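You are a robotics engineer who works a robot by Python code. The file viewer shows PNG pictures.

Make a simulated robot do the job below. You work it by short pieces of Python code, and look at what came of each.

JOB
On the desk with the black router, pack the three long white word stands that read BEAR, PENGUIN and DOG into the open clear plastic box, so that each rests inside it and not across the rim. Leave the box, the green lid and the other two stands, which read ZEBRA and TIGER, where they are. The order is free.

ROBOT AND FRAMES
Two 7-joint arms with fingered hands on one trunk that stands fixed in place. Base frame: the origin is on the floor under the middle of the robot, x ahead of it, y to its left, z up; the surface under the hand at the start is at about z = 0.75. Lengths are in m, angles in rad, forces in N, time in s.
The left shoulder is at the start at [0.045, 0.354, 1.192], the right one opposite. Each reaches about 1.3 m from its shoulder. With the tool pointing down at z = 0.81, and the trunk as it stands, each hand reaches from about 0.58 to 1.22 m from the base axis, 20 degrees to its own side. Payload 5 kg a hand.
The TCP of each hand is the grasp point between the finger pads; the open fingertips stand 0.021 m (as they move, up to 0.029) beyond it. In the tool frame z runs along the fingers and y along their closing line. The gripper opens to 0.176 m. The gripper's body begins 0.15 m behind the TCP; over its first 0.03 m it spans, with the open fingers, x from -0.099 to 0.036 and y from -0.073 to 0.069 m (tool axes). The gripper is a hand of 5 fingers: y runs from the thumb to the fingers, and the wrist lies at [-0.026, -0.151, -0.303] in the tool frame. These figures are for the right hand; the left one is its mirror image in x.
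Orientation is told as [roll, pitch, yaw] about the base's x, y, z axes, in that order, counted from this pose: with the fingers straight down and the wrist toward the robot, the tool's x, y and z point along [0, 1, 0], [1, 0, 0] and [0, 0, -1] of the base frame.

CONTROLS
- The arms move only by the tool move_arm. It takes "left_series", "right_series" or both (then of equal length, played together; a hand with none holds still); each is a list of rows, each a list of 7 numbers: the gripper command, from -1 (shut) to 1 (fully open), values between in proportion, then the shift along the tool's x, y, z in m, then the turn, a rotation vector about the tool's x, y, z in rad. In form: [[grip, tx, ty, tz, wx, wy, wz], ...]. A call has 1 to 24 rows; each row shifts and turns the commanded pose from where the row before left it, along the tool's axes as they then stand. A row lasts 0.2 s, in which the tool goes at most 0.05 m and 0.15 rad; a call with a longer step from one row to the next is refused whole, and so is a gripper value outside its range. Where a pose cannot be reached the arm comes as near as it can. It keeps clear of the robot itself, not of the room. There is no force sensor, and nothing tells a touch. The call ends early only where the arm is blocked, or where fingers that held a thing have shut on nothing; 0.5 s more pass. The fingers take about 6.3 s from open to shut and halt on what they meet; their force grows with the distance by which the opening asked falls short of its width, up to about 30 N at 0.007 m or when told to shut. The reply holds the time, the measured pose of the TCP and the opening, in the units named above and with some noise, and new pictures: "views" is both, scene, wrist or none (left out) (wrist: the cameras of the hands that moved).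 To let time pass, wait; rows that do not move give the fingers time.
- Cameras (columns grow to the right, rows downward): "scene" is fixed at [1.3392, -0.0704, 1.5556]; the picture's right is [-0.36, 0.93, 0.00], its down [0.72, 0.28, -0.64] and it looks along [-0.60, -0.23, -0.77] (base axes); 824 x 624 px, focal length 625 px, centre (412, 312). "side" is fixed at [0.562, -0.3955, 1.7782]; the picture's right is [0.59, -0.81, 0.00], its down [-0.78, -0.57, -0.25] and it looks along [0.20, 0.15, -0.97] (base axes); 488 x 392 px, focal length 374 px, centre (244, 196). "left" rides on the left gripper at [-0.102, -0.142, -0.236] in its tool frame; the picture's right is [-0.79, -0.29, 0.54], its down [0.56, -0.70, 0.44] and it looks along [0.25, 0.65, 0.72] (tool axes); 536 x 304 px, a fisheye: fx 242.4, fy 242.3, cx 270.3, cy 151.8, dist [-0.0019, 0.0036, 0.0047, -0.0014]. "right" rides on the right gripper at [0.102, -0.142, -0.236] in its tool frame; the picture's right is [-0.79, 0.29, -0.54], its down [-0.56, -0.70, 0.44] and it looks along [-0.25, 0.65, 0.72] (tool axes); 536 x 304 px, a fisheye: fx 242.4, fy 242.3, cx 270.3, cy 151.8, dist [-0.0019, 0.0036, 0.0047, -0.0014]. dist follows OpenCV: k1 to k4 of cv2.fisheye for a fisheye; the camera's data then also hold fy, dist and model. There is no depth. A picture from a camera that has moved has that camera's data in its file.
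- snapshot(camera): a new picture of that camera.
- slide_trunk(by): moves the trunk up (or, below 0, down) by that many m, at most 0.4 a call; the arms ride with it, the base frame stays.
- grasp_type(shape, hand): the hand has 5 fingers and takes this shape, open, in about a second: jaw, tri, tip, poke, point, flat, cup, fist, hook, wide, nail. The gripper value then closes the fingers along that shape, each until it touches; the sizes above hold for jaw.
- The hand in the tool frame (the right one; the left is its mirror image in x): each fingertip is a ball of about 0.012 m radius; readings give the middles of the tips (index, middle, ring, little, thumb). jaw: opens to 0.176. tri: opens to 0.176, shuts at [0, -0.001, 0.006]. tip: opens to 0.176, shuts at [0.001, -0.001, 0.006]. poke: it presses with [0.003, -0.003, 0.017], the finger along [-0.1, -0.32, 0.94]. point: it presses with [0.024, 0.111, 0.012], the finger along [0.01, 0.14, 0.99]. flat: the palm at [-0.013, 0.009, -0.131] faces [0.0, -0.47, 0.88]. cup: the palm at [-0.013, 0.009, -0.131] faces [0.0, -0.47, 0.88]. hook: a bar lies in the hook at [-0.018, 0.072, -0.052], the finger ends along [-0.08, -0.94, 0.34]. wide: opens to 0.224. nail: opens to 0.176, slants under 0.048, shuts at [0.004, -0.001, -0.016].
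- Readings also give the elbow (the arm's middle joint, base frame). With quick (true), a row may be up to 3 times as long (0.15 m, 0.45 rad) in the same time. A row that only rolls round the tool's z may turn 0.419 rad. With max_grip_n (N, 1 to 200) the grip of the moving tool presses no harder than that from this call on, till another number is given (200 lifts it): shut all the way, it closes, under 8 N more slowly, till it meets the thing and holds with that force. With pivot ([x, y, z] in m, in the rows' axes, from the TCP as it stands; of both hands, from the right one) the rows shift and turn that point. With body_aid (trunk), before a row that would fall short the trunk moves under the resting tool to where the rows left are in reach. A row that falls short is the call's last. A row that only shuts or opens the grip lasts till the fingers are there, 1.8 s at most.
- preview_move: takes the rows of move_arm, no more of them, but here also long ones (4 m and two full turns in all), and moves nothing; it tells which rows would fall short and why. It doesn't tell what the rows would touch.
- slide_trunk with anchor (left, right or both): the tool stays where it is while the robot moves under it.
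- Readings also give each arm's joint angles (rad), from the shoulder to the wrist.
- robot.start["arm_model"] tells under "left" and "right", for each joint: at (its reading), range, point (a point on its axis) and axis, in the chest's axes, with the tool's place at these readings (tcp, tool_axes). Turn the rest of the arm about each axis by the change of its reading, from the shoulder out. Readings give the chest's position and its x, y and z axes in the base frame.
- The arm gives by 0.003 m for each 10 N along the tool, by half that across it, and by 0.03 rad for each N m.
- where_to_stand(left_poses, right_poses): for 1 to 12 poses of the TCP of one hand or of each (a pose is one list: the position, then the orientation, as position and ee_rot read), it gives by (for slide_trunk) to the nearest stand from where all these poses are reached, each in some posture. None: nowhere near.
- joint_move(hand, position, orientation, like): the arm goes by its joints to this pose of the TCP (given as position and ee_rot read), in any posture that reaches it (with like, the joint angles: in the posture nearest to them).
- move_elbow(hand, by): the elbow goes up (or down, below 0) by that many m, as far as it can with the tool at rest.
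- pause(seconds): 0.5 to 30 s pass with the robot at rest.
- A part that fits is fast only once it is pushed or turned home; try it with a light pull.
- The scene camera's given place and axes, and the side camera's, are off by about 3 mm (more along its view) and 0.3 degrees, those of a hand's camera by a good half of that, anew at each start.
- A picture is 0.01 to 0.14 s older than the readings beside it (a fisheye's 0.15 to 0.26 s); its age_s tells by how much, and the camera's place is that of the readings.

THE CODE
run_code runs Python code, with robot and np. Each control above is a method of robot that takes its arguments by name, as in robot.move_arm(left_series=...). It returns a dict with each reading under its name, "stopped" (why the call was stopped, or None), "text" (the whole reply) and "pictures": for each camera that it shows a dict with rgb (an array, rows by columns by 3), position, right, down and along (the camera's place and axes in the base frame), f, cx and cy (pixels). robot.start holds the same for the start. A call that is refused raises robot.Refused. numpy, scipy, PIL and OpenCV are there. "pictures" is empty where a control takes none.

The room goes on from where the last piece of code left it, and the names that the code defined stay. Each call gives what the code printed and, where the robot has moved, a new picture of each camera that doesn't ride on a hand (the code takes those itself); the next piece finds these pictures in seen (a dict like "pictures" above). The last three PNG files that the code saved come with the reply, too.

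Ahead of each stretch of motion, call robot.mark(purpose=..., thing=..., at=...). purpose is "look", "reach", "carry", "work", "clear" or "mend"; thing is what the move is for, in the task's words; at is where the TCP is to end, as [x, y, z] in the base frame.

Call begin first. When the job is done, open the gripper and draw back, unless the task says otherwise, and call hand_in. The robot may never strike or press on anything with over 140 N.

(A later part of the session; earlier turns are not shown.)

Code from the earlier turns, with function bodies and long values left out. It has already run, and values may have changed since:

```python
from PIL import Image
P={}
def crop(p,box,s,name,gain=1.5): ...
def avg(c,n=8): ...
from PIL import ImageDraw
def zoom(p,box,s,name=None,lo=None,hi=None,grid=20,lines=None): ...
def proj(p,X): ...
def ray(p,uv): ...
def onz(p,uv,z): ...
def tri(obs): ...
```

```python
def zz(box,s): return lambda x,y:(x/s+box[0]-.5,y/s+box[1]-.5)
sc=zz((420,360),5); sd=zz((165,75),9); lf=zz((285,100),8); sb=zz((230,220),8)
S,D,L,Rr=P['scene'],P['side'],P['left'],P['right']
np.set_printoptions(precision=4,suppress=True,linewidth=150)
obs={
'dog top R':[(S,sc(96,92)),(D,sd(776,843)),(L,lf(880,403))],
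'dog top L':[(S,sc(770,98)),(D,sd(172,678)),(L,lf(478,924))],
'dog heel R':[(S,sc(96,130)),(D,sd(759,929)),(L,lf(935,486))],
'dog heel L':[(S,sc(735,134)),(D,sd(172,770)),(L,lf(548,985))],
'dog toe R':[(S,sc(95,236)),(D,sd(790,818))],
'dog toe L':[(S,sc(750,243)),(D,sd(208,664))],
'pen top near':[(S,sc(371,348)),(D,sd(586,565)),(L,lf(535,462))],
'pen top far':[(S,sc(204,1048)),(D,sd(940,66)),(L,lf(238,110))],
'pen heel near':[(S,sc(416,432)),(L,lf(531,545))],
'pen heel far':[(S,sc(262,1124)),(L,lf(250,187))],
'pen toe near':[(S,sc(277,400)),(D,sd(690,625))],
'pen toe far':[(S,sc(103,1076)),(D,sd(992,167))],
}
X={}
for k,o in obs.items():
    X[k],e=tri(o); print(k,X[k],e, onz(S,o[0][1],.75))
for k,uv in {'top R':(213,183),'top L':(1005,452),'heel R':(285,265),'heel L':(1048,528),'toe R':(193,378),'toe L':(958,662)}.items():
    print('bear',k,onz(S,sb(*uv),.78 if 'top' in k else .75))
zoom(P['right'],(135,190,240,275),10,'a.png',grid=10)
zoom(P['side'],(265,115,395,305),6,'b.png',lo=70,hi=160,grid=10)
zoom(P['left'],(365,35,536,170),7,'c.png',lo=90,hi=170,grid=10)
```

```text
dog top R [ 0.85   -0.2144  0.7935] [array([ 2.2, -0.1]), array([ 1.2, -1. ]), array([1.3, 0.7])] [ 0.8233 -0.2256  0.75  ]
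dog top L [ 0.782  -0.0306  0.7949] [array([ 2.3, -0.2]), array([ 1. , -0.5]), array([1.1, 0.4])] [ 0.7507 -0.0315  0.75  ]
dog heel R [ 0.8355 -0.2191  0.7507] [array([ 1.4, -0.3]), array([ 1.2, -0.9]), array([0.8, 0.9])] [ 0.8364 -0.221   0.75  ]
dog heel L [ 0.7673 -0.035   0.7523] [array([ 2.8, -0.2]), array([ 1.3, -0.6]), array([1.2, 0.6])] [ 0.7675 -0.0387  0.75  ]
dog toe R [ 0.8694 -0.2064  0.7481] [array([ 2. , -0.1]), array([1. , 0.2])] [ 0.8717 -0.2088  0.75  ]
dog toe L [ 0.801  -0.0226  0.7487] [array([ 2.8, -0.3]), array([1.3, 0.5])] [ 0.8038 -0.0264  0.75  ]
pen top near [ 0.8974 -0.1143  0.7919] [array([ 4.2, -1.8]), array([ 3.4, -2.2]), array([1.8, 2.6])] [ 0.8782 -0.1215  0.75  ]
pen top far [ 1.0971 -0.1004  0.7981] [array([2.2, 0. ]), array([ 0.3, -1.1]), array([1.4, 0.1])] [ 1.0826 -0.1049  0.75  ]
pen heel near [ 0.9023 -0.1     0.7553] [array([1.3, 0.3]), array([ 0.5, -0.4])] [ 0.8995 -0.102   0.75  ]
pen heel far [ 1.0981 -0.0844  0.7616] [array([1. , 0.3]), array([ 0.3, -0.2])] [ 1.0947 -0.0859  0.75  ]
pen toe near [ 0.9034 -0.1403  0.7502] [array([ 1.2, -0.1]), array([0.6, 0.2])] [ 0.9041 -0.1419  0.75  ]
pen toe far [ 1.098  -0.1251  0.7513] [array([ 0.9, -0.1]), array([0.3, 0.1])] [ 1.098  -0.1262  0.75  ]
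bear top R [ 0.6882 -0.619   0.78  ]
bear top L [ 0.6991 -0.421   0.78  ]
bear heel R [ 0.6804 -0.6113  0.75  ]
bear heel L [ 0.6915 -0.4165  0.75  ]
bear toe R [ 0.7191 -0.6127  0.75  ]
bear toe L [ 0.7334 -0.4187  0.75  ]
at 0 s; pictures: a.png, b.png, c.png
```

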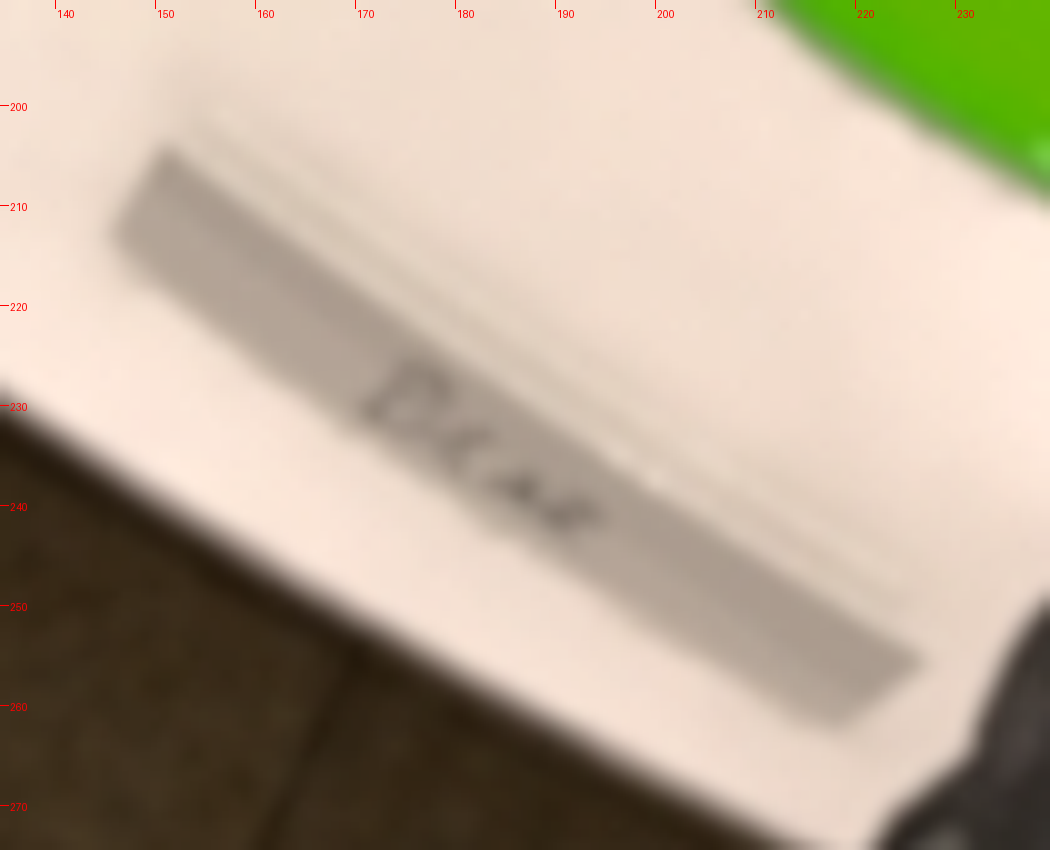

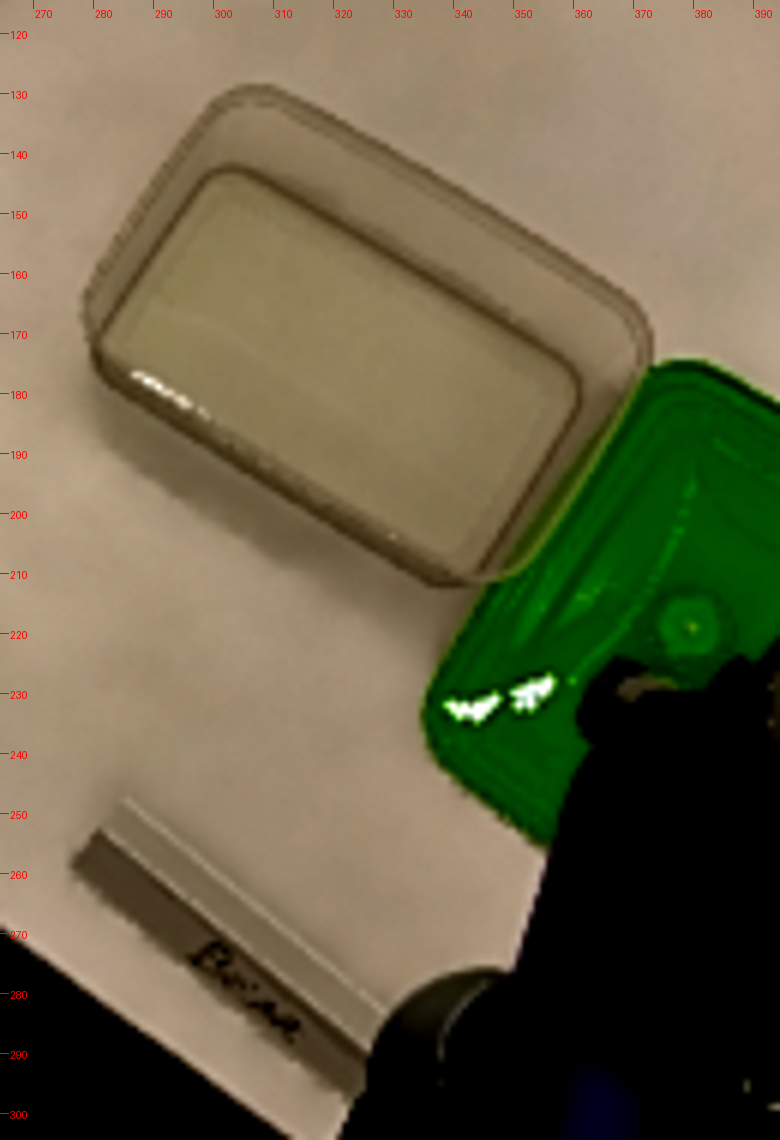

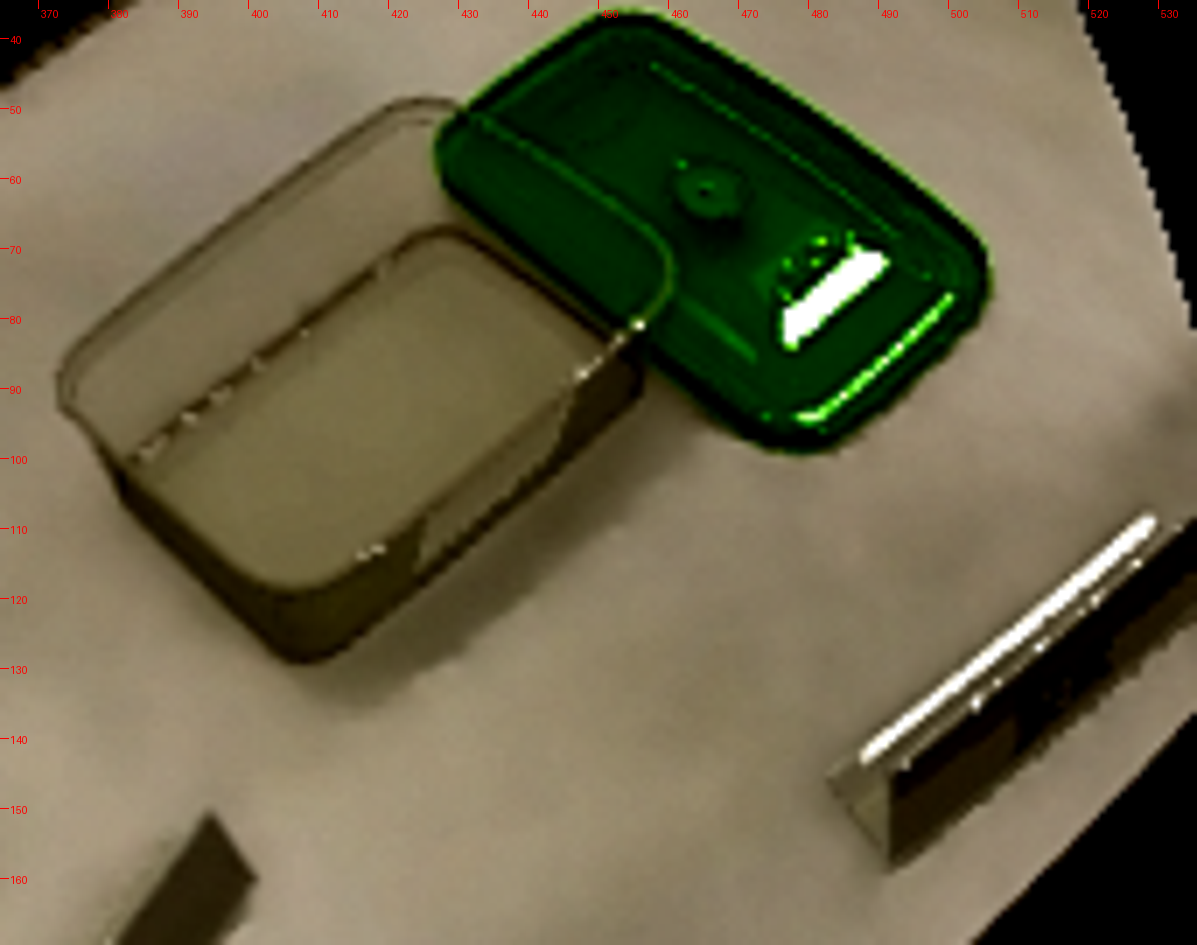

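```python
from scipy.optimize import least_squares
from scipy.spatial.transform import Rotation as Rot
rb=zz((135,190),10); db=zz((265,115),6); lb=zz((365,35),7); sx=zz((190,320),6)
C0={'S':S,'D':D,'L':L,'R':Rr}
def adj(p,d):
    q=dict(p); R=Rot.from_rotvec(d[3:]).as_matrix(); q['position']=p['position']+d[:3]
    for k in ('right','down','along'): q[k]=R@p[k]
    return q
# stand: heel centre (x,y), angle a of the heel->toe direction; end +1 = to the left of that direction
def spt(pose,shape,z0,kind,end):
    x,y,a=pose; Ln,w,h,lean=shape; n=np.array([np.cos(a),np.sin(a),0]); t=np.array([-np.sin(a),np.cos(a),0])
    o={'heel':(0,0.001),'toe':(w,0.002),'top':(lean,h)}[kind]
    return np.array([x,y,z0+o[1]])+n*o[0]+t*end*Ln/2
so=[]
nm={id(S):'S',id(D):'D',id(L):'L',id(Rr):'R'}
for k,o in obs.items():
    a,b,c=k.split(); e={'L':1,'R':-1,'far':1,'near':-1}[c]
    for p,uv in o:
        if k=='pen top near' and p is D: continue
        if a=='dog' and b=='heel' and p is S: continue
        so.append((a,b,e,nm[id(p)],uv))
so+=[('bear','top',-1,'S',sb(213,183)),('bear','top',1,'S',sb(1005,452)),('bear','toe',-1,'S',sb(193,378)),('bear','toe',1,'S',sb(958,662)),
('bear','top',1,'R',rb(165,143)),('bear','top',-1,'R',rb(928,660)),('bear','heel',1,'R',rb(106,238)),('bear','heel',-1,'R',rb(830,735)),
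('bear','top',1,'D',db(98,827)),('bear','heel',1,'D',db(69,866)),('bear','toe',1,'D',db(124,797)),('bear','heel',1,'L',lb(890,872)),('bear','top',1,'L',lb(890,770)),('bear','toe',1,'L',lb(825,778))]
bo={'top':{'S':[sx(*u) for u in [(600,113),(800,160),(1000,227),(1150,272),(1206,360),(1185,440),(1100,660),(1020,795),(930,833),(800,810),(600,750),(300,652),(150,603),(96,520),(130,420),(250,228),(335,112),(440,78)]],
 'D':[db(*u) for u in [(258,84),(400,155),(550,245),(635,302),(654,345),(590,465),(525,570),(82,305),(130,215),(200,112)]],
 'L':[lb(*u) for u in [(420,97),(300,172),(150,287),(56,385),(560,163),(650,227),(676,275),(290,600),(520,425)]]},
 'bot':{'S':[sx(*u) for u in [(480,272),(700,330),(1000,425),(340,420),(270,530),(235,692),(400,752),(700,850),(940,920),(1020,882),(1090,720),(1168,520)]],
 'D':[db(*u) for u in [(230,165),(400,258),(550,348),(582,395),(530,500),(445,588),(300,507),(150,417),(93,360),(150,265)]],
 'L':[lb(*u) for u in [(440,228),(300,335),(550,290),(643,385),(500,520),(305,664),(200,578),(125,503)]]}}
def sdf(q,hx,hy,r):
    d=np.abs(q)-np.array([hx-r,hy-r]); return np.linalg.norm(np.maximum(d,0))+min(max(d),0)-r
def unpack(v):
    return dict(cam={k:v[6*i:6*i+6] for i,k in enumerate('SDLR')},z0=v[24],shape=v[25:29],dog=v[29:32],pen=v[32:35],bear=v[35:38],box=v[38:41],top=v[41:45],bot=v[45:48])
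def res(v):
    m=unpack(v); C={k:adj(C0[k],m['cam'][k]) for k in C0}; r=[]
    for k in C0:
        s=1 if k in 'SD' else .6
        r+=list(m['cam'][k][:3]/(.003*s))+list(m['cam'][k][3:]/(.004*s if k in 'SD' else .004))
    r.append((m['z0']-.75)/.005)
    for a,b,e,c,uv in so: r+=list((proj(C[c],spt(m[a],m['shape'],m['z0'],b,e))-np.array(uv)-(.5 if c in 'SD' else 0))/.6)
    bx,by,ba=m['box']; R2=np.array([[np.cos(ba),np.sin(ba)],[-np.sin(ba),np.cos(ba)]])
    for lev in bo:
        z=m['z0']+(m['top'][3] if lev=='top' else .002)
        for c in bo[lev]:
            for uv in bo[lev][c]:
                q=R2@(onz(C[c],np.array(uv)+(.5 if c in 'SD' else 0),z)[:2]-[bx,by]); r.append(sdf(q,*m[lev][:3])/.002)
    return np.array(r)
v0=np.r_[np.zeros(24),.75,.197,.038,.043,.015,.80,-.127,.35,1.0,-.093,-1.49,.686,-.514,-.06,.93,-.4,.05,.085,.12,.03,.07,.075,.11,.02]
sol=least_squares(res,v0,loss='soft_l1'); M=unpack(sol.x)
for k,v in M.items(): print(k,v)
print(np.round(res(sol.x),1))
def rr(c,a,hx,hy,r,z):
    pts=[]
    for i,(sx_,sy_) in enumerate([(1,1),(-1,1),(-1,-1),(1,-1)]):
        for t in np.linspace(i*np.pi/2,(i+1)*np.pi/2,7): pts.append([sx_*(hx-r)+r*np.cos(t),sy_*(hy-r)+r*np.sin(t)])
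    pts.append(pts[0]); pts=np.array(pts)
    pts=np.concatenate([np.linspace(pts[i],pts[i+1],4) for i in range(len(pts)-1)])
    pts=pts@np.array([[np.cos(a),np.sin(a)],[-np.sin(a),np.cos(a)]])+c
    return np.c_[pts,np.full(len(pts),z)]
def boxlines(): return [(rr(M['box'][:2],M['box'][2],*M['top'][:3],M['z0']+M['top'][3]),(255,0,0)),(rr(M['box'][:2],M['box'][2],*M['bot'],M['z0']+.002),(0,0,255))]
def standlines(pose,z0=None,col=(0,160,255)):
    z0=M['z0'] if z0 is None else z0
    f=lambda k,e:spt(pose,M['shape'],z0,k,e)
    return [([f('top',e),f('heel',e),f('toe',e)],col) for e in (1,-1)]+[(np.linspace(f(k,1),f(k,-1),12),col) for k in('top','heel','toe')]
def cal(p,c):
    q=adj(p,M['cam'][c])
    if c in 'SD': q['cx']=p['cx']-.5;q['cy']=p['cy']-.5
    return q
AL=boxlines()+sum([standlines(M[k]) for k in('dog','pen','bear')],[])
zoom(cal(S,'S'),(180,220,640,600),2.5,'a.png',lines=AL)
for k,u in {'tiger':[(587,408),(558,531),(595,543),(619,418)],'zebra':[(611,517),(634,549),(747,485)],'antenna':[(595,603)],'edge':[(274,243),(660,353)]}.items(): print(k,[onz(cal(S,'S'),q,.75) for q in u])
```

```text
cam {'S': array([ 0.0013,  0.0013,  0.0023,  0.0001,  0.0032, -0.0035]), 'D': array([ 0.0019,  0.0009, -0.0043,  0.0015, -0.0009,  0.0015]), 'L': array([-0.0004, -0.0006, -0.0007, -0.0002,  0.008 , -0.001 ]), 'R': array([-0.0007, -0.0002,  0.0008, -0.0014,  0.0015,  0.0009])}
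z0 0.7510551306880473
shape [0.1956 0.0402 0.0426 0.0166]
dog [ 0.798  -0.127   0.3526]
pen [ 0.9961 -0.0909 -1.4923]
bear [ 0.6826 -0.5086 -0.0681]
box [ 0.9549 -0.3824  0.0415]
top [0.0786 0.1165 0.0329 0.0701]
bot [0.066  0.1054 0.021 ]
[ 0.4  0.4  0.8  0.   0.8 -0.9  0.6  0.3 -1.4  0.4 -0.2  0.4 -0.2 -0.3 -0.4 -0.   2.  -0.2 -0.4 -0.1  0.4 -0.3  0.4  0.2  0.2  1.  -0.   0.2 -0.4
 -0.1  0.1 -0.6  0.5 -0.2  0.2 -0.3 -0.1  0.3  0.4 -0.   0.3  0.6  0.7  0.8 -0.1  0.1 -0.6  0.8 -0.6  1.  -0.4  0.9 -0.7  0.3 -0.3 -0.3 -0.4  0.4
  0.6 -0.6  0.2  0.8 -0.1 -0.7  0.8 -0.7 -0.4 -0.6  0.1  0.4  1.5 -0.2 -1.1 -0.7  0.1 -0.1 -0.3 -0.5 -0.4  0.6 -0.8 -0.5  0.3 -0.5  0.1  1.1 -0.8
 -0.3 -0.8  1.   0.1 -0.9  1.1  0.3 -0.1  0.6 -0.2 -0.2 -0.4 -0.1 -0.4  0.3 -1.5 -0.2  0.6 -0.  -0.3  0.1  1.4 -0.2  0.  -0.1  0.1  1.   0.3 -0.1
 -0.1  0.3 -0.  -0.  -0.5  0.1  0.4  0.4 -0.2  0.3  0.5  0.3 -0.1 -0.1 -1.2 -0.2 -0.3 -0.  -0.   0.2 -0.4 -0.4  0.3 -0.1 -0.7 -0.6  1.2 -1.6  0.4
  0.6 -0.5 -0.4  0.1 -0.5 -0.3 -0.1 -0.4  0.  -0.   0.   0.6  0.5  0.5 -0.1  1.  -0.2  0.2  0.9 -0.  -1.3  0.8 -1.3  1.  -0.  -0.7 -0.5 -0.4 -0.2]
tiger [array([0.7911, 0.0024, 0.75  ]), array([0.9892, 0.002 , 0.75  ]), array([0.9876, 0.0499, 0.75  ]), array([0.7912, 0.0497, 0.75  ])]
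zebra [array([0.9457, 0.0634, 0.75  ]), array([0.9774, 0.0979, 0.75  ]), array([0.8341, 0.2298, 0.75  ])]
antenna [array([1.06 , 0.063, 0.75 ])]
edge [array([ 0.6464, -0.6062,  0.75  ]), array([0.6481, 0.0921, 0.75  ])]
at 0 s; pictures: a.png
```

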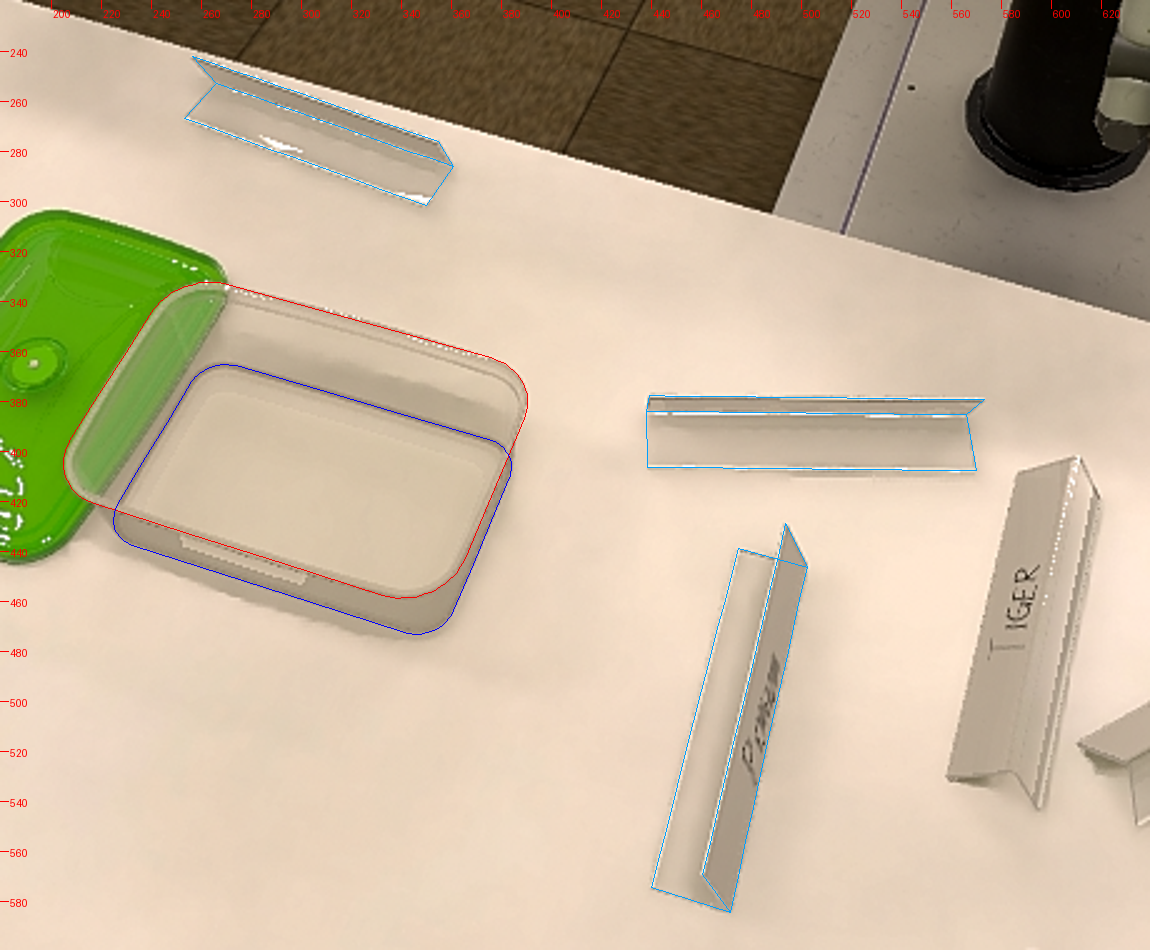

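```python
R0=np.array([[0,1,0],[1,0,0],[0,0,-1.]]).T
def Rm(e): return Rot.from_euler('xyz',e).as_matrix()@R0
def eul(R): return Rot.from_matrix(R@R0.T).as_euler('xyz')
st=robot.snapshot(camera='side'); print(st.keys())
AM=robot.start['arm_model']
def fk(h,q,st=robot.start,full=False):
    m=AM[h]; R=np.eye(3); t=np.zeros(3); pts=[]
    for i in range(7):
        a=np.array(m['axis'][i]);p=np.array(m['point'][i]); pts.append(R@p+t)
        Ri=Rot.from_rotvec(a/np.linalg.norm(a)*(q[i]-m['at'][i])).as_matrix()
        t=t+R@(p-Ri@p); R=R@Ri
    C=np.array(st['chest axes']).T; c=np.array(st['chest position'])
    p=C@(R@np.array(m['tcp'])+t)+c; Rt=C@R@np.array(m['tool_axes']).T
    return (p,Rt,[C@x+c for x in pts]) if full else (p,Rt)
def ik(h,p,R,q0,st=robot.start):
    rg=np.array(AM[h]['range']); q0=np.clip(q0,rg[:,0]+1e-3,rg[:,1]-1e-3)
    def f(q):
        a,B=fk(h,q,st); return np.r_[(a-p)*100,Rot.from_matrix(B@R.T).as_rotvec()*30,(q-q0)*.05]
    s=least_squares(f,q0,bounds=(rg[:,0],rg[:,1])); return s.x,np.linalg.norm(f(s.x)[:6])
qr=np.array(robot.start['right_joint angles']); ql=np.array(robot.start['left_joint angles'])
print(fk('right',qr)[0],fk('left',ql)[0])
T={'bear':[.696,-.5095,.79,0,.3,-.068],'dog':[.811,-.122,.79,0,.3,.353],'penA':[.997,-.105,.79,0,.3,-1.492],'penB':[.997,-.105,.79,0,-.42,1.649],'penB0':[.997,-.105,.79,0,-.1,1.649],
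'boxnear':[.915,-.384,.795,0,.3,.04],'boxfar':[.985,-.381,.795,0,.3,.04],'boxfarB':[.99,-.381,.795,0,-.42,.04]}
for k,v in T.items():
    for h,q in (('right',qr),('left',ql)):
        s,e=ik(h,np.array(v[:3]),Rm(v[3:]),q)
        w=robot.where_to_stand(**{h+'_poses':[v]})
        print(k,h,np.round(s,2),round(e,2),'|',w['text'][:200].replace('\n',' '))
```

```text
dict_keys(['stopped', 'text', 'taken', 'pictures'])
[ 0.691  -0.5336  1.0599] [ 0.719  -0.0067  1.1024]
bear right [ 0.8   0.97 -0.56  1.88  0.98 -1.63  0.63] 0.0 | by: 0.0
bear left [ 1.51 -0.4  -1.57  0.98  1.05 -1.2   1.4 ] 11.06 | by: None
dog right [ 1.14  0.32 -0.9   1.51  0.82 -1.66  0.5 ] 0.0 | by: 0.0
dog left [ 1.31 -0.1  -1.14  1.13  0.69 -1.75  1.37] 0.0 | by: -0.2
penA right [ 1.54 -0.26 -0.83  0.15  0.46 -1.64  1.86] 0.63 | by: None
penA left [ 1.53 -0.34 -0.71  0.15  0.95 -1.24 -1.1 ] 6.24 | by: None
penB right [ 1.42  0.04 -0.41  0.15  1.46 -1.48 -1.71] 3.54 | by: None
penB left [ 1.5  -0.4  -1.57  0.48  0.7  -1.87  2.31] 17.19 | by: None
penB0 right [ 1.49 -0.03 -0.56  0.15  1.29 -1.45 -1.59] 2.58 | by: None
penB0 left [ 1.55 -0.4  -1.57  0.37  0.95 -1.73  2.34] 12.46 | by: None
boxnear right [ 1.17  0.52 -0.77  1.25  0.83 -1.57  0.39] 0.0 | by: -0.2
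boxnear left [ 1.56 -0.4  -1.57  0.59  1.13 -1.1   1.14] 10.22 | by: None
boxfar right [ 1.29  0.39 -0.79  0.93  0.8  -1.48  0.26] 0.0 | by: -0.2
boxfar left [ 1.55 -0.4  -1.57  0.5   1.13 -1.    1.07] 13.27 | by: None
boxfarB right [ 0.81  0.63 -0.63  1.63  0.33 -0.95  0.63] 0.0 | by: 0.0
boxfarB left [ 1.39 -0.4  -1.57  0.71  0.22 -1.01  1.52] 6.84 | by: None
at 0 s; pictures: scene, side
```

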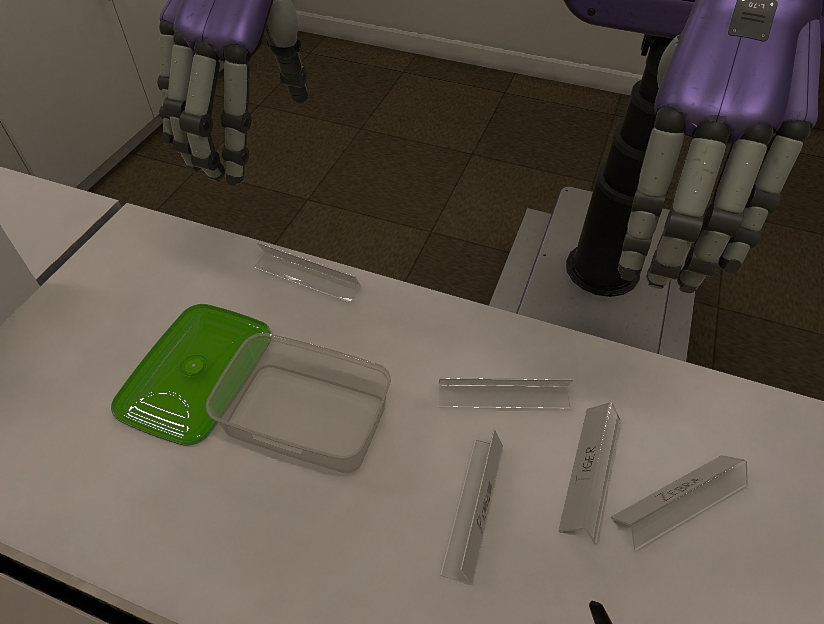

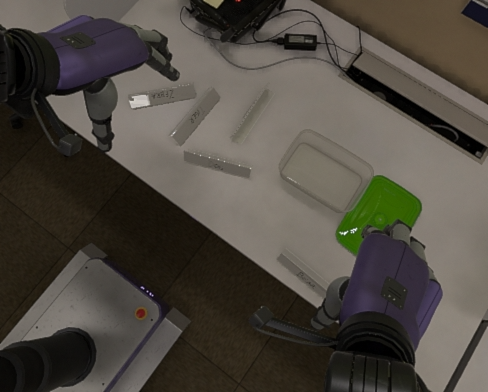

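```python
def row(p0,Ra,p1,Rb,g): return [float(g)]+list(map(float,Ra.T@(p1-p0)))+list(map(float,Rot.from_matrix(Ra.T@Rb).as_rotvec()))
last=robot.start
def pose(h,r=None):
    r=r or last; return np.array(r[h+'_position']),Rm(r[h+'_ee_rot'])
def prev(h,Ts):
    p,R=pose(h); rows=[]
    for v in Ts:
        p1,R1=np.array(v[:3]),Rm(v[3:]); rows.append(row(p,R,p1,R1,0)); p,R=p1,R1
    try: return robot.preview_move(**{h+'_series':rows})['text']
    except robot.Refused as e: return 'refused '+str(e)
for k,v in T.items(): print(k,prev('right',[v]))
ln=[]
for h in('left','right'):
    p,R=pose(h)
    ln+=[([p+R@np.array(t)],(255,0,0)) for t in last[h+'_fingertips']]
zoom(cal(S,'S'),(140,0,824,320),2,'a.png',lines=ln)
zoom(cal(D,'D'),(0,0,488,392),3,'b.png',lines=ln)
```

```text
bear every row is in reach
right fingertips at the last pose, as now bent (base frame): [[0.79, -0.504, 0.755], [0.788, -0.534, 0.754], [0.789, -0.564, 0.761], [0.793, -0.591, 0.792], [0.598, -0.502, 0.816]]
dog every row is in reach
right fingertips at the last pose, as now bent (base frame): [[0.894, -0.079, 0.754], [0.904, -0.107, 0.753], [0.917, -0.133, 0.76], [0.933, -0.156, 0.791], [0.718, -0.155, 0.815]]
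penA right hand would fall short: row 1 (row 1: the arm is stretched; short by 0.009 m and 0.017 rad; the last pose is in reach with the trunk moved by -0.05 m; with body_aid the robot looks for a place from which the rows are in reach)
right fingertips at the last pose, as now bent (base frame): [[1.015, -0.197, 0.755], [0.985, -0.199, 0.754], [0.956, -0.204, 0.76], [0.93, -0.213, 0.792], [0.988, -0.007, 0.816]]
penB right hand would fall short: row 1 (row 1: the arm is stretched; short by 0.044 m and 0.122 rad; the last pose is in reach with the trunk moved by -0.2 m; with body_aid the robot looks for a place from which the rows are in reach)
right fingertips at the last pose, as now bent (base frame): [[0.978, -0.012, 0.825], [1.008, -0.009, 0.824], [1.037, -0.008, 0.831], [1.065, -0.022, 0.859], [1.003, -0.195, 0.745]]
penB0 right hand would fall short: row 1 (row 1: the arm is stretched; short by 0.035 m and 0.105 rad; the last pose is in reach with the trunk moved by -0.15 m; with body_aid the robot looks for a place from which the rows are in reach)
right fingertips at the last pose, as now bent (base frame): [[0.977, -0.005, 0.794], [1.007, -0.003, 0.793], [1.036, 0.0, 0.8], [1.063, -0.004, 0.831], [1.004, -0.204, 0.776]]
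boxnear every row is in reach
right fingertips at the last pose, as now bent (base frame): [[1.008, -0.369, 0.76], [1.009, -0.399, 0.759], [1.013, -0.427, 0.766], [1.02, -0.454, 0.797], [0.817, -0.387, 0.821]]
boxfar every row is in reach
right fingertips at the last pose, as now bent (base frame): [[1.078, -0.366, 0.76], [1.079, -0.396, 0.759], [1.083, -0.424, 0.766], [1.09, -0.451, 0.797], [0.887, -0.384, 0.821]]
boxfarB every row is in reach
right fingertips at the last pose, as now bent (base frame): [[1.083, -0.365, 0.831], [1.084, -0.395, 0.83], [1.083, -0.424, 0.837], [1.069, -0.452, 0.865], [0.899, -0.384, 0.75]]
at 0 s; pictures: scene, side, a.png, b.png
```

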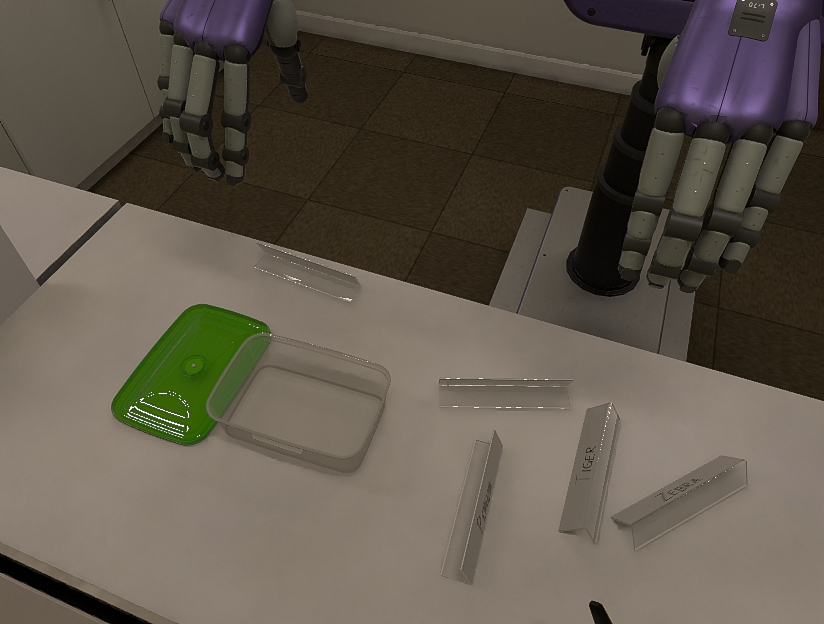

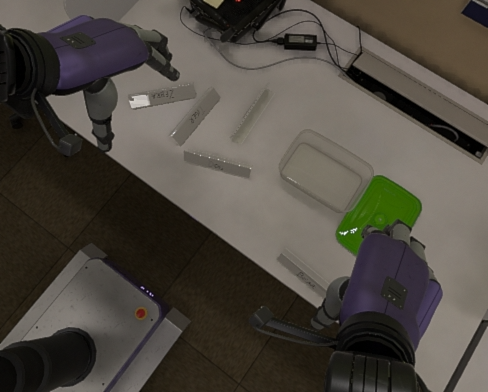

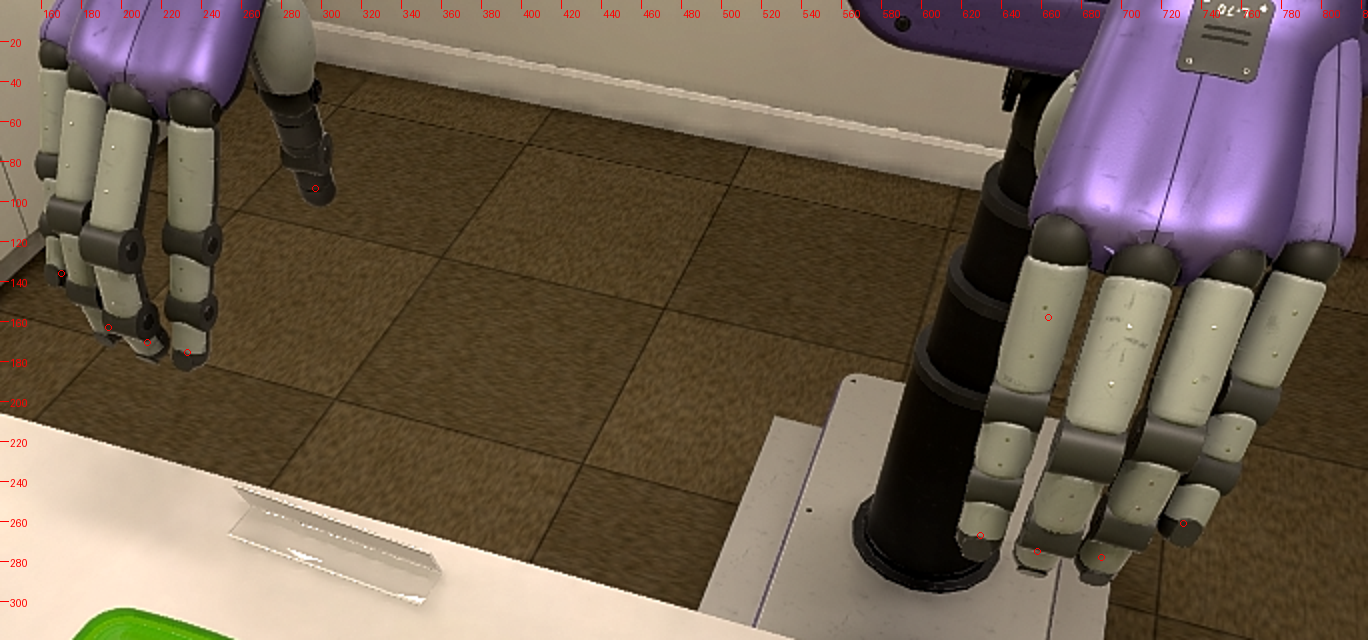

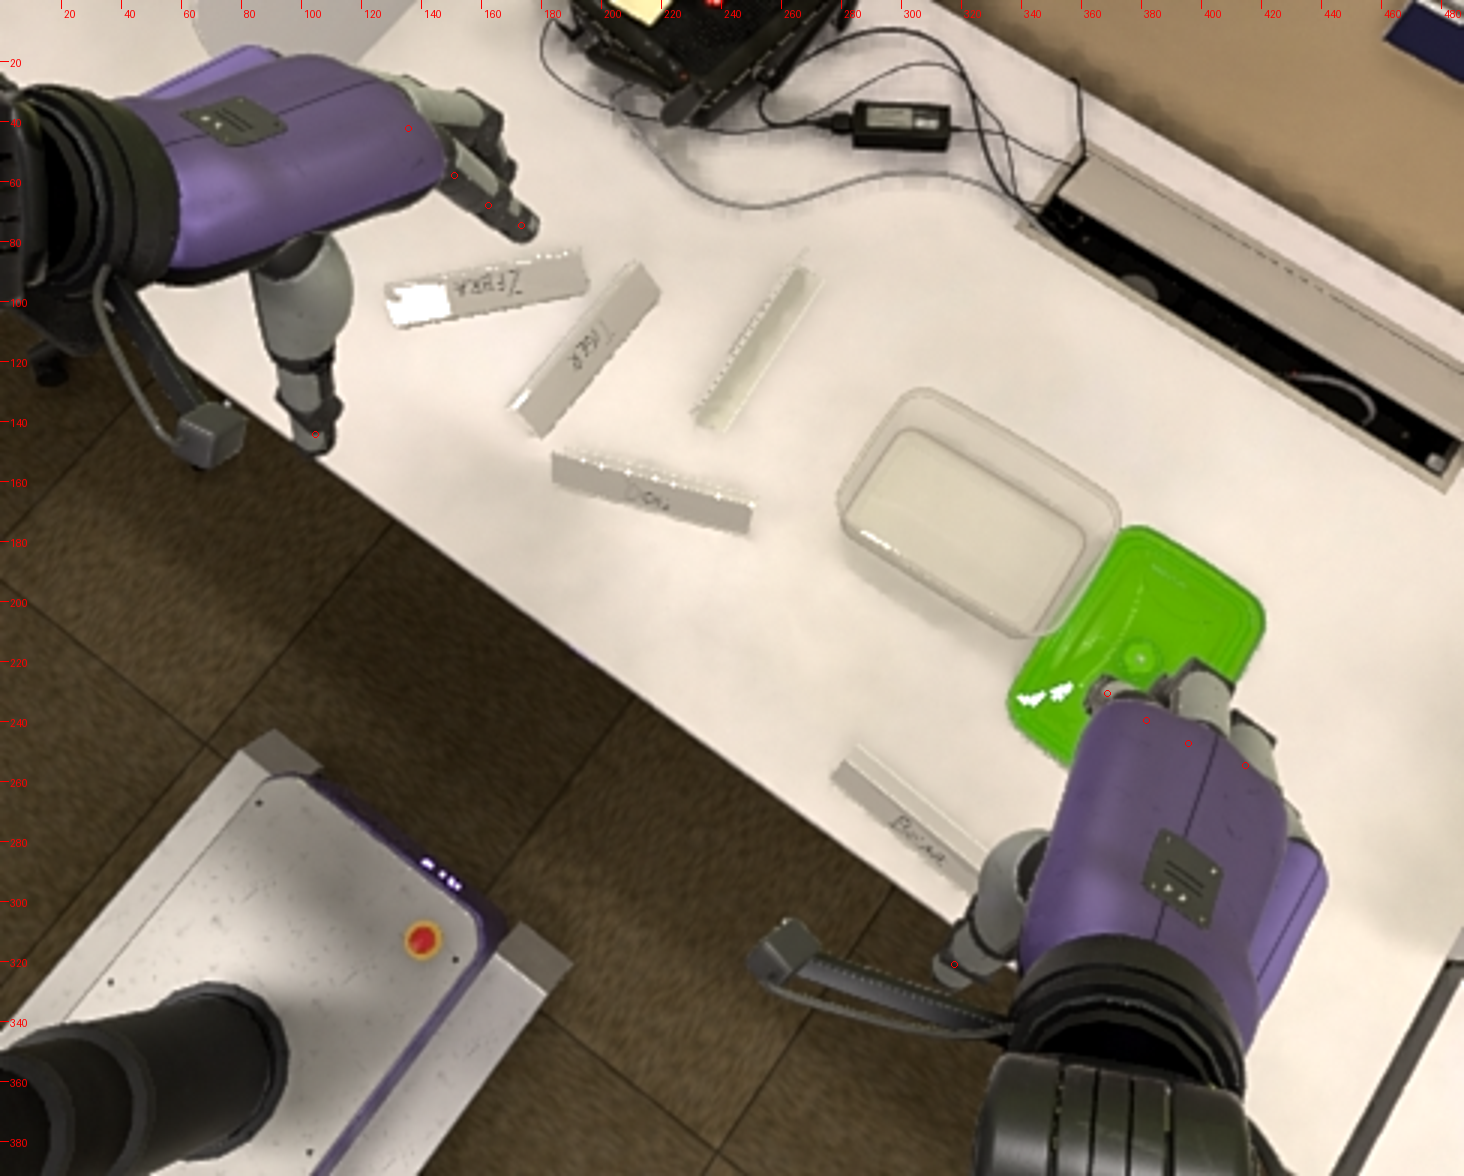

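```python
def intool(p,h,r=None):
    t,R=pose(h,r); m=np.array([-1,1,1.]) if h=='left' else np.ones(3); q=dict(p)
    q['position']=m*(R.T@(p['position']-t))
    for k in('right','down','along'): q[k]=m*(R.T@p[k])
    return q
Sc,Dc,Lc,Rc=cal(S,'S'),cal(D,'D'),cal(L,'L'),cal(Rr,'R')
Sr,Sl,Dr,Dl=intool(Sc,'right'),intool(Sc,'left'),intool(Dc,'right'),intool(Dc,'left')
for k,(a,b) in {'iM':((237,54),(669,123)),'iP':((236,120),(649,201)),'iD':((236,155),(638,245)),'mM':((206,50),(712,136)),'mP':((198,122),(684,224)),'mD':((207,158),(667,264))}.items(): print(k,*tri([(Sr,a),(Sl,b)]))
for k,(a,b,c) in {'tIP':((293,77),(103,135),(324,312)),'tMP':((286,44),(100,118),(333,300))}.items(): print(k,*tri([(Sr,a),(Dl,b),(Dr,c)]))
print('antenna',tri([(Sc,(595,603)),(Dc,(225,38)),(Lc,(244,70))]))
print('seam',onz(Lc,(208,257),.75),onz(Lc,(217,303),.75), 'right seam',onz(Sc,(40,283),.75))
for uv in [(155,225),(170,247)]:
    d=ray(Lc,uv); y=onz(Lc,(208,257),.75)[1]; print(Lc['position']+d*(y-Lc['position'][1])/d[1])
print(prev('left',[[.62,.30,1.12,0,0,0]]))
```

```text
iM [ 0.0191  0.0471 -0.134 ] [array([-0. ,  1.5]), array([ 0.7, -1.8])]
iP [ 0.0134  0.0705 -0.0593] [array([-0. ,  0.3]), array([ 0.1, -0.3])]
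iD [ 0.0094  0.0832 -0.0128] [array([-0.1,  1. ]), array([ 0.4, -1.1])]
mM [-0.0198  0.0532 -0.134 ] [array([-0.,  2.]), array([ 1. , -2.4])]
mP [-0.0212  0.1    -0.0656] [array([-0.1,  0.8]), array([ 0.4, -0.9])]
mD [-0.0215  0.1028 -0.0141] [array([-0.1,  0.6]), array([ 0.3, -0.7])]
tIP [ 0.0055 -0.0881 -0.0318] [array([-0.1, -0. ]), array([ 1.7, -1.5]), array([-1.1,  2.2])]
tMP [ 0.0143 -0.0713 -0.0905] [array([0.6, 0.1]), array([ 2.8, -3. ]), array([-1.6,  3.9])]
antenna (array([1.1057, 0.004 , 0.992 ]), [array([-14. , -51.2]), array([ 16.9, -24.9]), array([ 3.4, 22.1])])
seam [0.8835 0.4422 0.75  ] [0.7213 0.4469 0.75  ] right seam [ 0.8817 -0.939   0.75  ]
[0.9505 0.4422 0.9575]
[0.8899 0.4422 0.9072]
every row is in reach
left fingertips at the last pose, as now bent (base frame): [[0.719, 0.29, 1.114], [0.719, 0.32, 1.113], [0.72, 0.349, 1.12], [0.717, 0.376, 1.152], [0.518, 0.3, 1.116]]
at 0 s; pictures: scene, side
```

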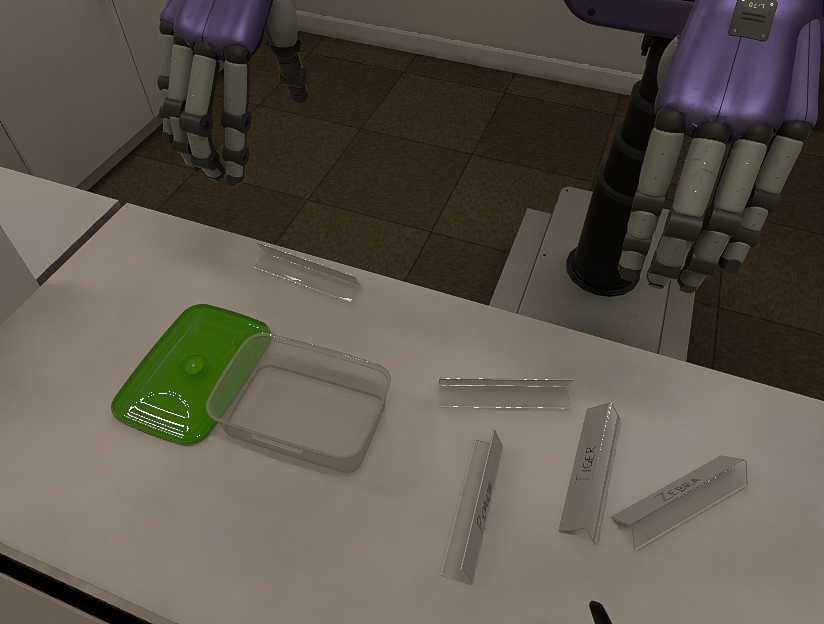

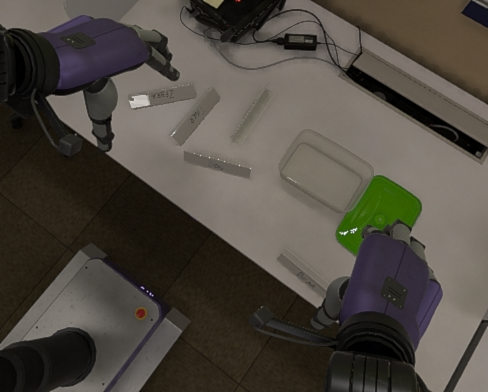

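```python
from scipy.spatial.transform import Slerp
from scipy.ndimage import gaussian_filter1d
G=lambda w:-1+2*w/.176
CMD={h:pose(h) for h in('left','right')}
def plan(h,W,n=None,vl=.035,va=.11,blend=.02):
    ps=[CMD[h][0]]+[np.array(w[0],float) for w in W]; Rs=[CMD[h][1]]+[w[1] for w in W]
    d=[max(np.linalg.norm(ps[i+1]-ps[i])/vl,Rot.from_matrix(Rs[i].T@Rs[i+1]).magnitude()/va,1e-4) for i in range(len(W))]
    s=np.r_[0,np.cumsum(d)]; N=600; u=np.linspace(0,s[-1],N)
    pp=np.stack([np.interp(u,s,np.array(ps)[:,k]) for k in range(3)],1)
    rv=(Rot.from_matrix(Rs[0]).inv()*Slerp(s,Rot.from_matrix(Rs))(u)).as_rotvec()
    A=np.c_[pp,rv]
    if len(W)>1 and blend>0:
        sg=min(blend/vl/s[-1]*N,N/5); E=np.r_[2*A[0]-A[:0:-1],A,2*A[-1]-A[-2::-1]]
        A=gaussian_filter1d(E,sg,axis=0)[N-1:2*N-1]
    if n is None: n=max(3,int(np.ceil(s[-1]+2.5)))
    k=np.arange(n)+.5; v=np.minimum(1,np.minimum(k/2.,(n-k)/3.)); f=np.cumsum(v)/v.sum()
    B=np.stack([np.interp(f*(N-1),np.arange(N),A[:,j]) for j in range(6)],1)
    return [(b[:3],Rs[0]@Rot.from_rotvec(b[3:]).as_matrix()) for b in B]
def torows(h,path,g):
    p,R=CMD[h]; rows=[]; gs=g if hasattr(g,'__len__') else [g]*len(path)
    for (p1,R1),gi in zip(path,gs): rows.append(row(p,R,p1,R1,gi)); p,R=p1,R1
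    return rows
def report(r,h='right'):
    print('t',r['t'],'stopped',r['stopped'],'pos',r[h+'_position'],'rot',r[h+'_ee_rot'],'w',r[h+'_gripper_width'],'| cmd',CMD[h][0],eul(CMD[h][1]))
    print(' tips',r[h+'_fingertips'],'q',r[h+'_joint angles'],'chest',r['chest position'])
def run(path,g,left=None,**kw):
    global last
    rows=torows('right',path,g)
    if left is not None: kw['left_series']=torows('left',left,1.)
    for i in range(0,len(rows),24):
        last=robot.move_arm(right_series=rows[i:i+24],**kw)
        if last['stopped']: print(last['text']); CMD['right']=pose('right'); return last
    CMD['right']=path[-1]
    if left is not None: CMD['left']=left[-1]
    report(last); return last
LEAN=np.arctan2(M['shape'][3],M['shape'][2]); print(LEAN)
def graspA(ps,down=.006,tilt=.28):
    x,y,a=ps; n=np.array([np.cos(a),np.sin(a),0]); up=n*np.sin(LEAN)+np.array([0,0,np.cos(LEAN)])
    return spt(ps,M['shape'],M['z0'],'top',0)-down*up,Rm([0,tilt,a]),up
gp,gR,up=graspA(M['bear']); print(gp)
robot.mark(purpose='reach',thing='BEAR word stand',at=[float(v) for v in gp])
last=robot.grasp_type(shape='tri',hand='right'); report(last)
path=plan('right',[(gp+up*.13,Rm([0,.2,-.05])),(gp+up*.06,gR)],n=22)
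lp=plan('left',[([.62,.30,1.12],Rm([0,0,0]))],n=22)
run(path,G(.026),left=lp); report(last,'left')
W=avg('right',4)
zoom(cal(W,'R'),(0,0,536,304),2.5,'a.png',lines=standlines(M['bear']))
```

```text
0.37099532356655013
[ 0.697  -0.5095  0.788 ]
t 0.9 stopped None pos [0.7056, -0.5328, 1.0495] rot [-0.006, 0.004, -0.003] w 0.174 | cmd [ 0.7056 -0.5338  1.0498] [-0.001  0.003  0.   ]
 tips [[0.0148, 0.0983, 0.006], [-0.0153, 0.1004, 0.0071], [-0.0437, -0.0139, -0.0888], [-0.0642, -0.0157, -0.0992], [-0.0002, -0.101, 0.0036]] q [1.025, 1.091, -0.367, 2.059, 1.127, -1.731, 0.604] chest [0.0418, 0.0002, 1.1934]
t 6.4 stopped None pos [0.7152, -0.5097, 0.8448] rot [-0.004, 0.275, -0.069] w 0.026 | cmd [ 0.7187 -0.511   0.844 ] [-0.      0.28   -0.0681]
 tips [[0.0154, 0.0261, 0.007], [-0.0158, 0.0248, 0.0061], [-0.0434, -0.0129, -0.0967], [-0.0631, -0.0144, -0.1084], [0.0003, -0.0274, 0.0062]] q [0.874, 0.972, -0.536, 1.908, 1.007, -1.7, 0.642] chest [0.0404, -0.0002, 1.1951]
t 6.4 stopped None pos [0.6175, 0.2989, 1.1209] rot [0.001, 0.002, -0.001] w 0.176 | cmd [0.62 0.3  1.12] [ 0.  0. -0.]
 tips [[-0.011, 0.1002, 0.006], [0.0186, 0.0995, 0.0074], [0.0482, 0.1008, -0.0004], [0.0755, 0.0979, -0.0324], [0.0002, -0.1012, 0.0039]] q [1.831, 0.962, -1.148, 2.283, 1.361, -1.754, 1.243] chest [0.0404, -0.0002, 1.1951]
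at 6 s; pictures: scene, side, a.png
```

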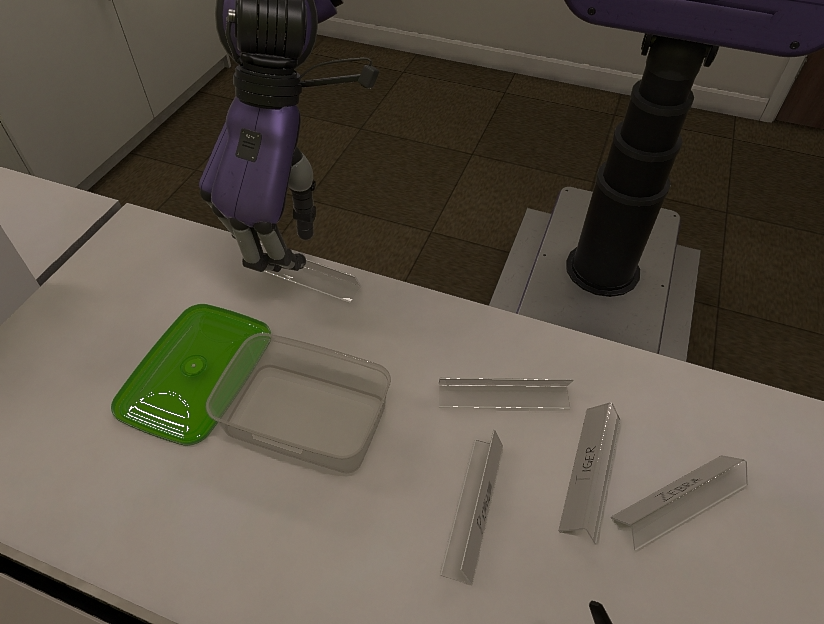

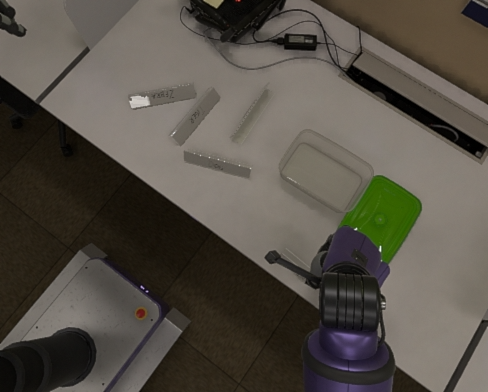

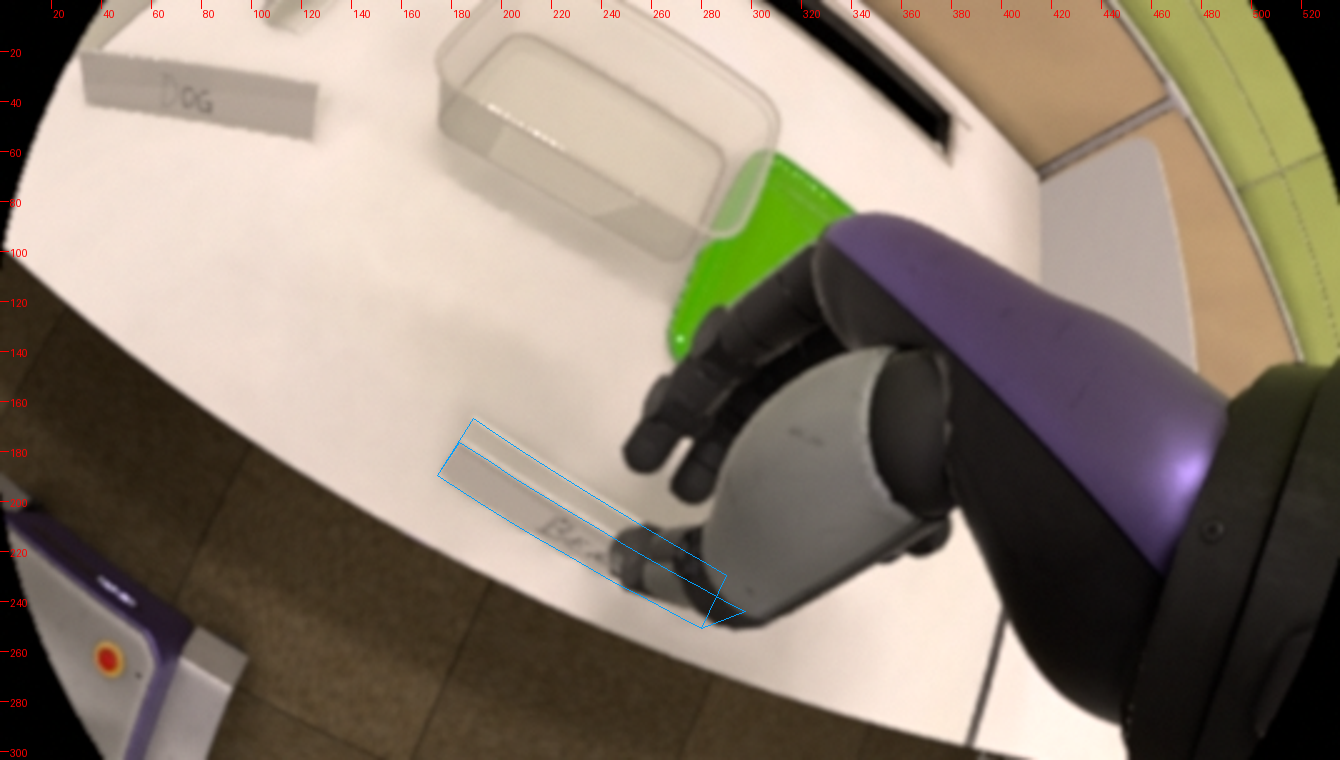

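```python
S1=cal(avg('scene',6),'S'); L1=cal(avg('left',4),'L'); W1=cal(W,'R')
p,R=pose('right'); tips=[([p+R@np.array(t)],(255,0,0)) for t in last['right_fingertips']]
zoom(S1,(195,130,345,290),7,'a.png',lo=0,hi=120,grid=10,lines=tips)
zoom(W1,(225,80,385,260),6,'b.png',lo=0,hi=160,grid=10,lines=tips)
zoom(L1,(0,0,536,304),2.5,'c.png',lines=tips)
```

```text
at 6 s; pictures: a.png, b.png, c.png
```

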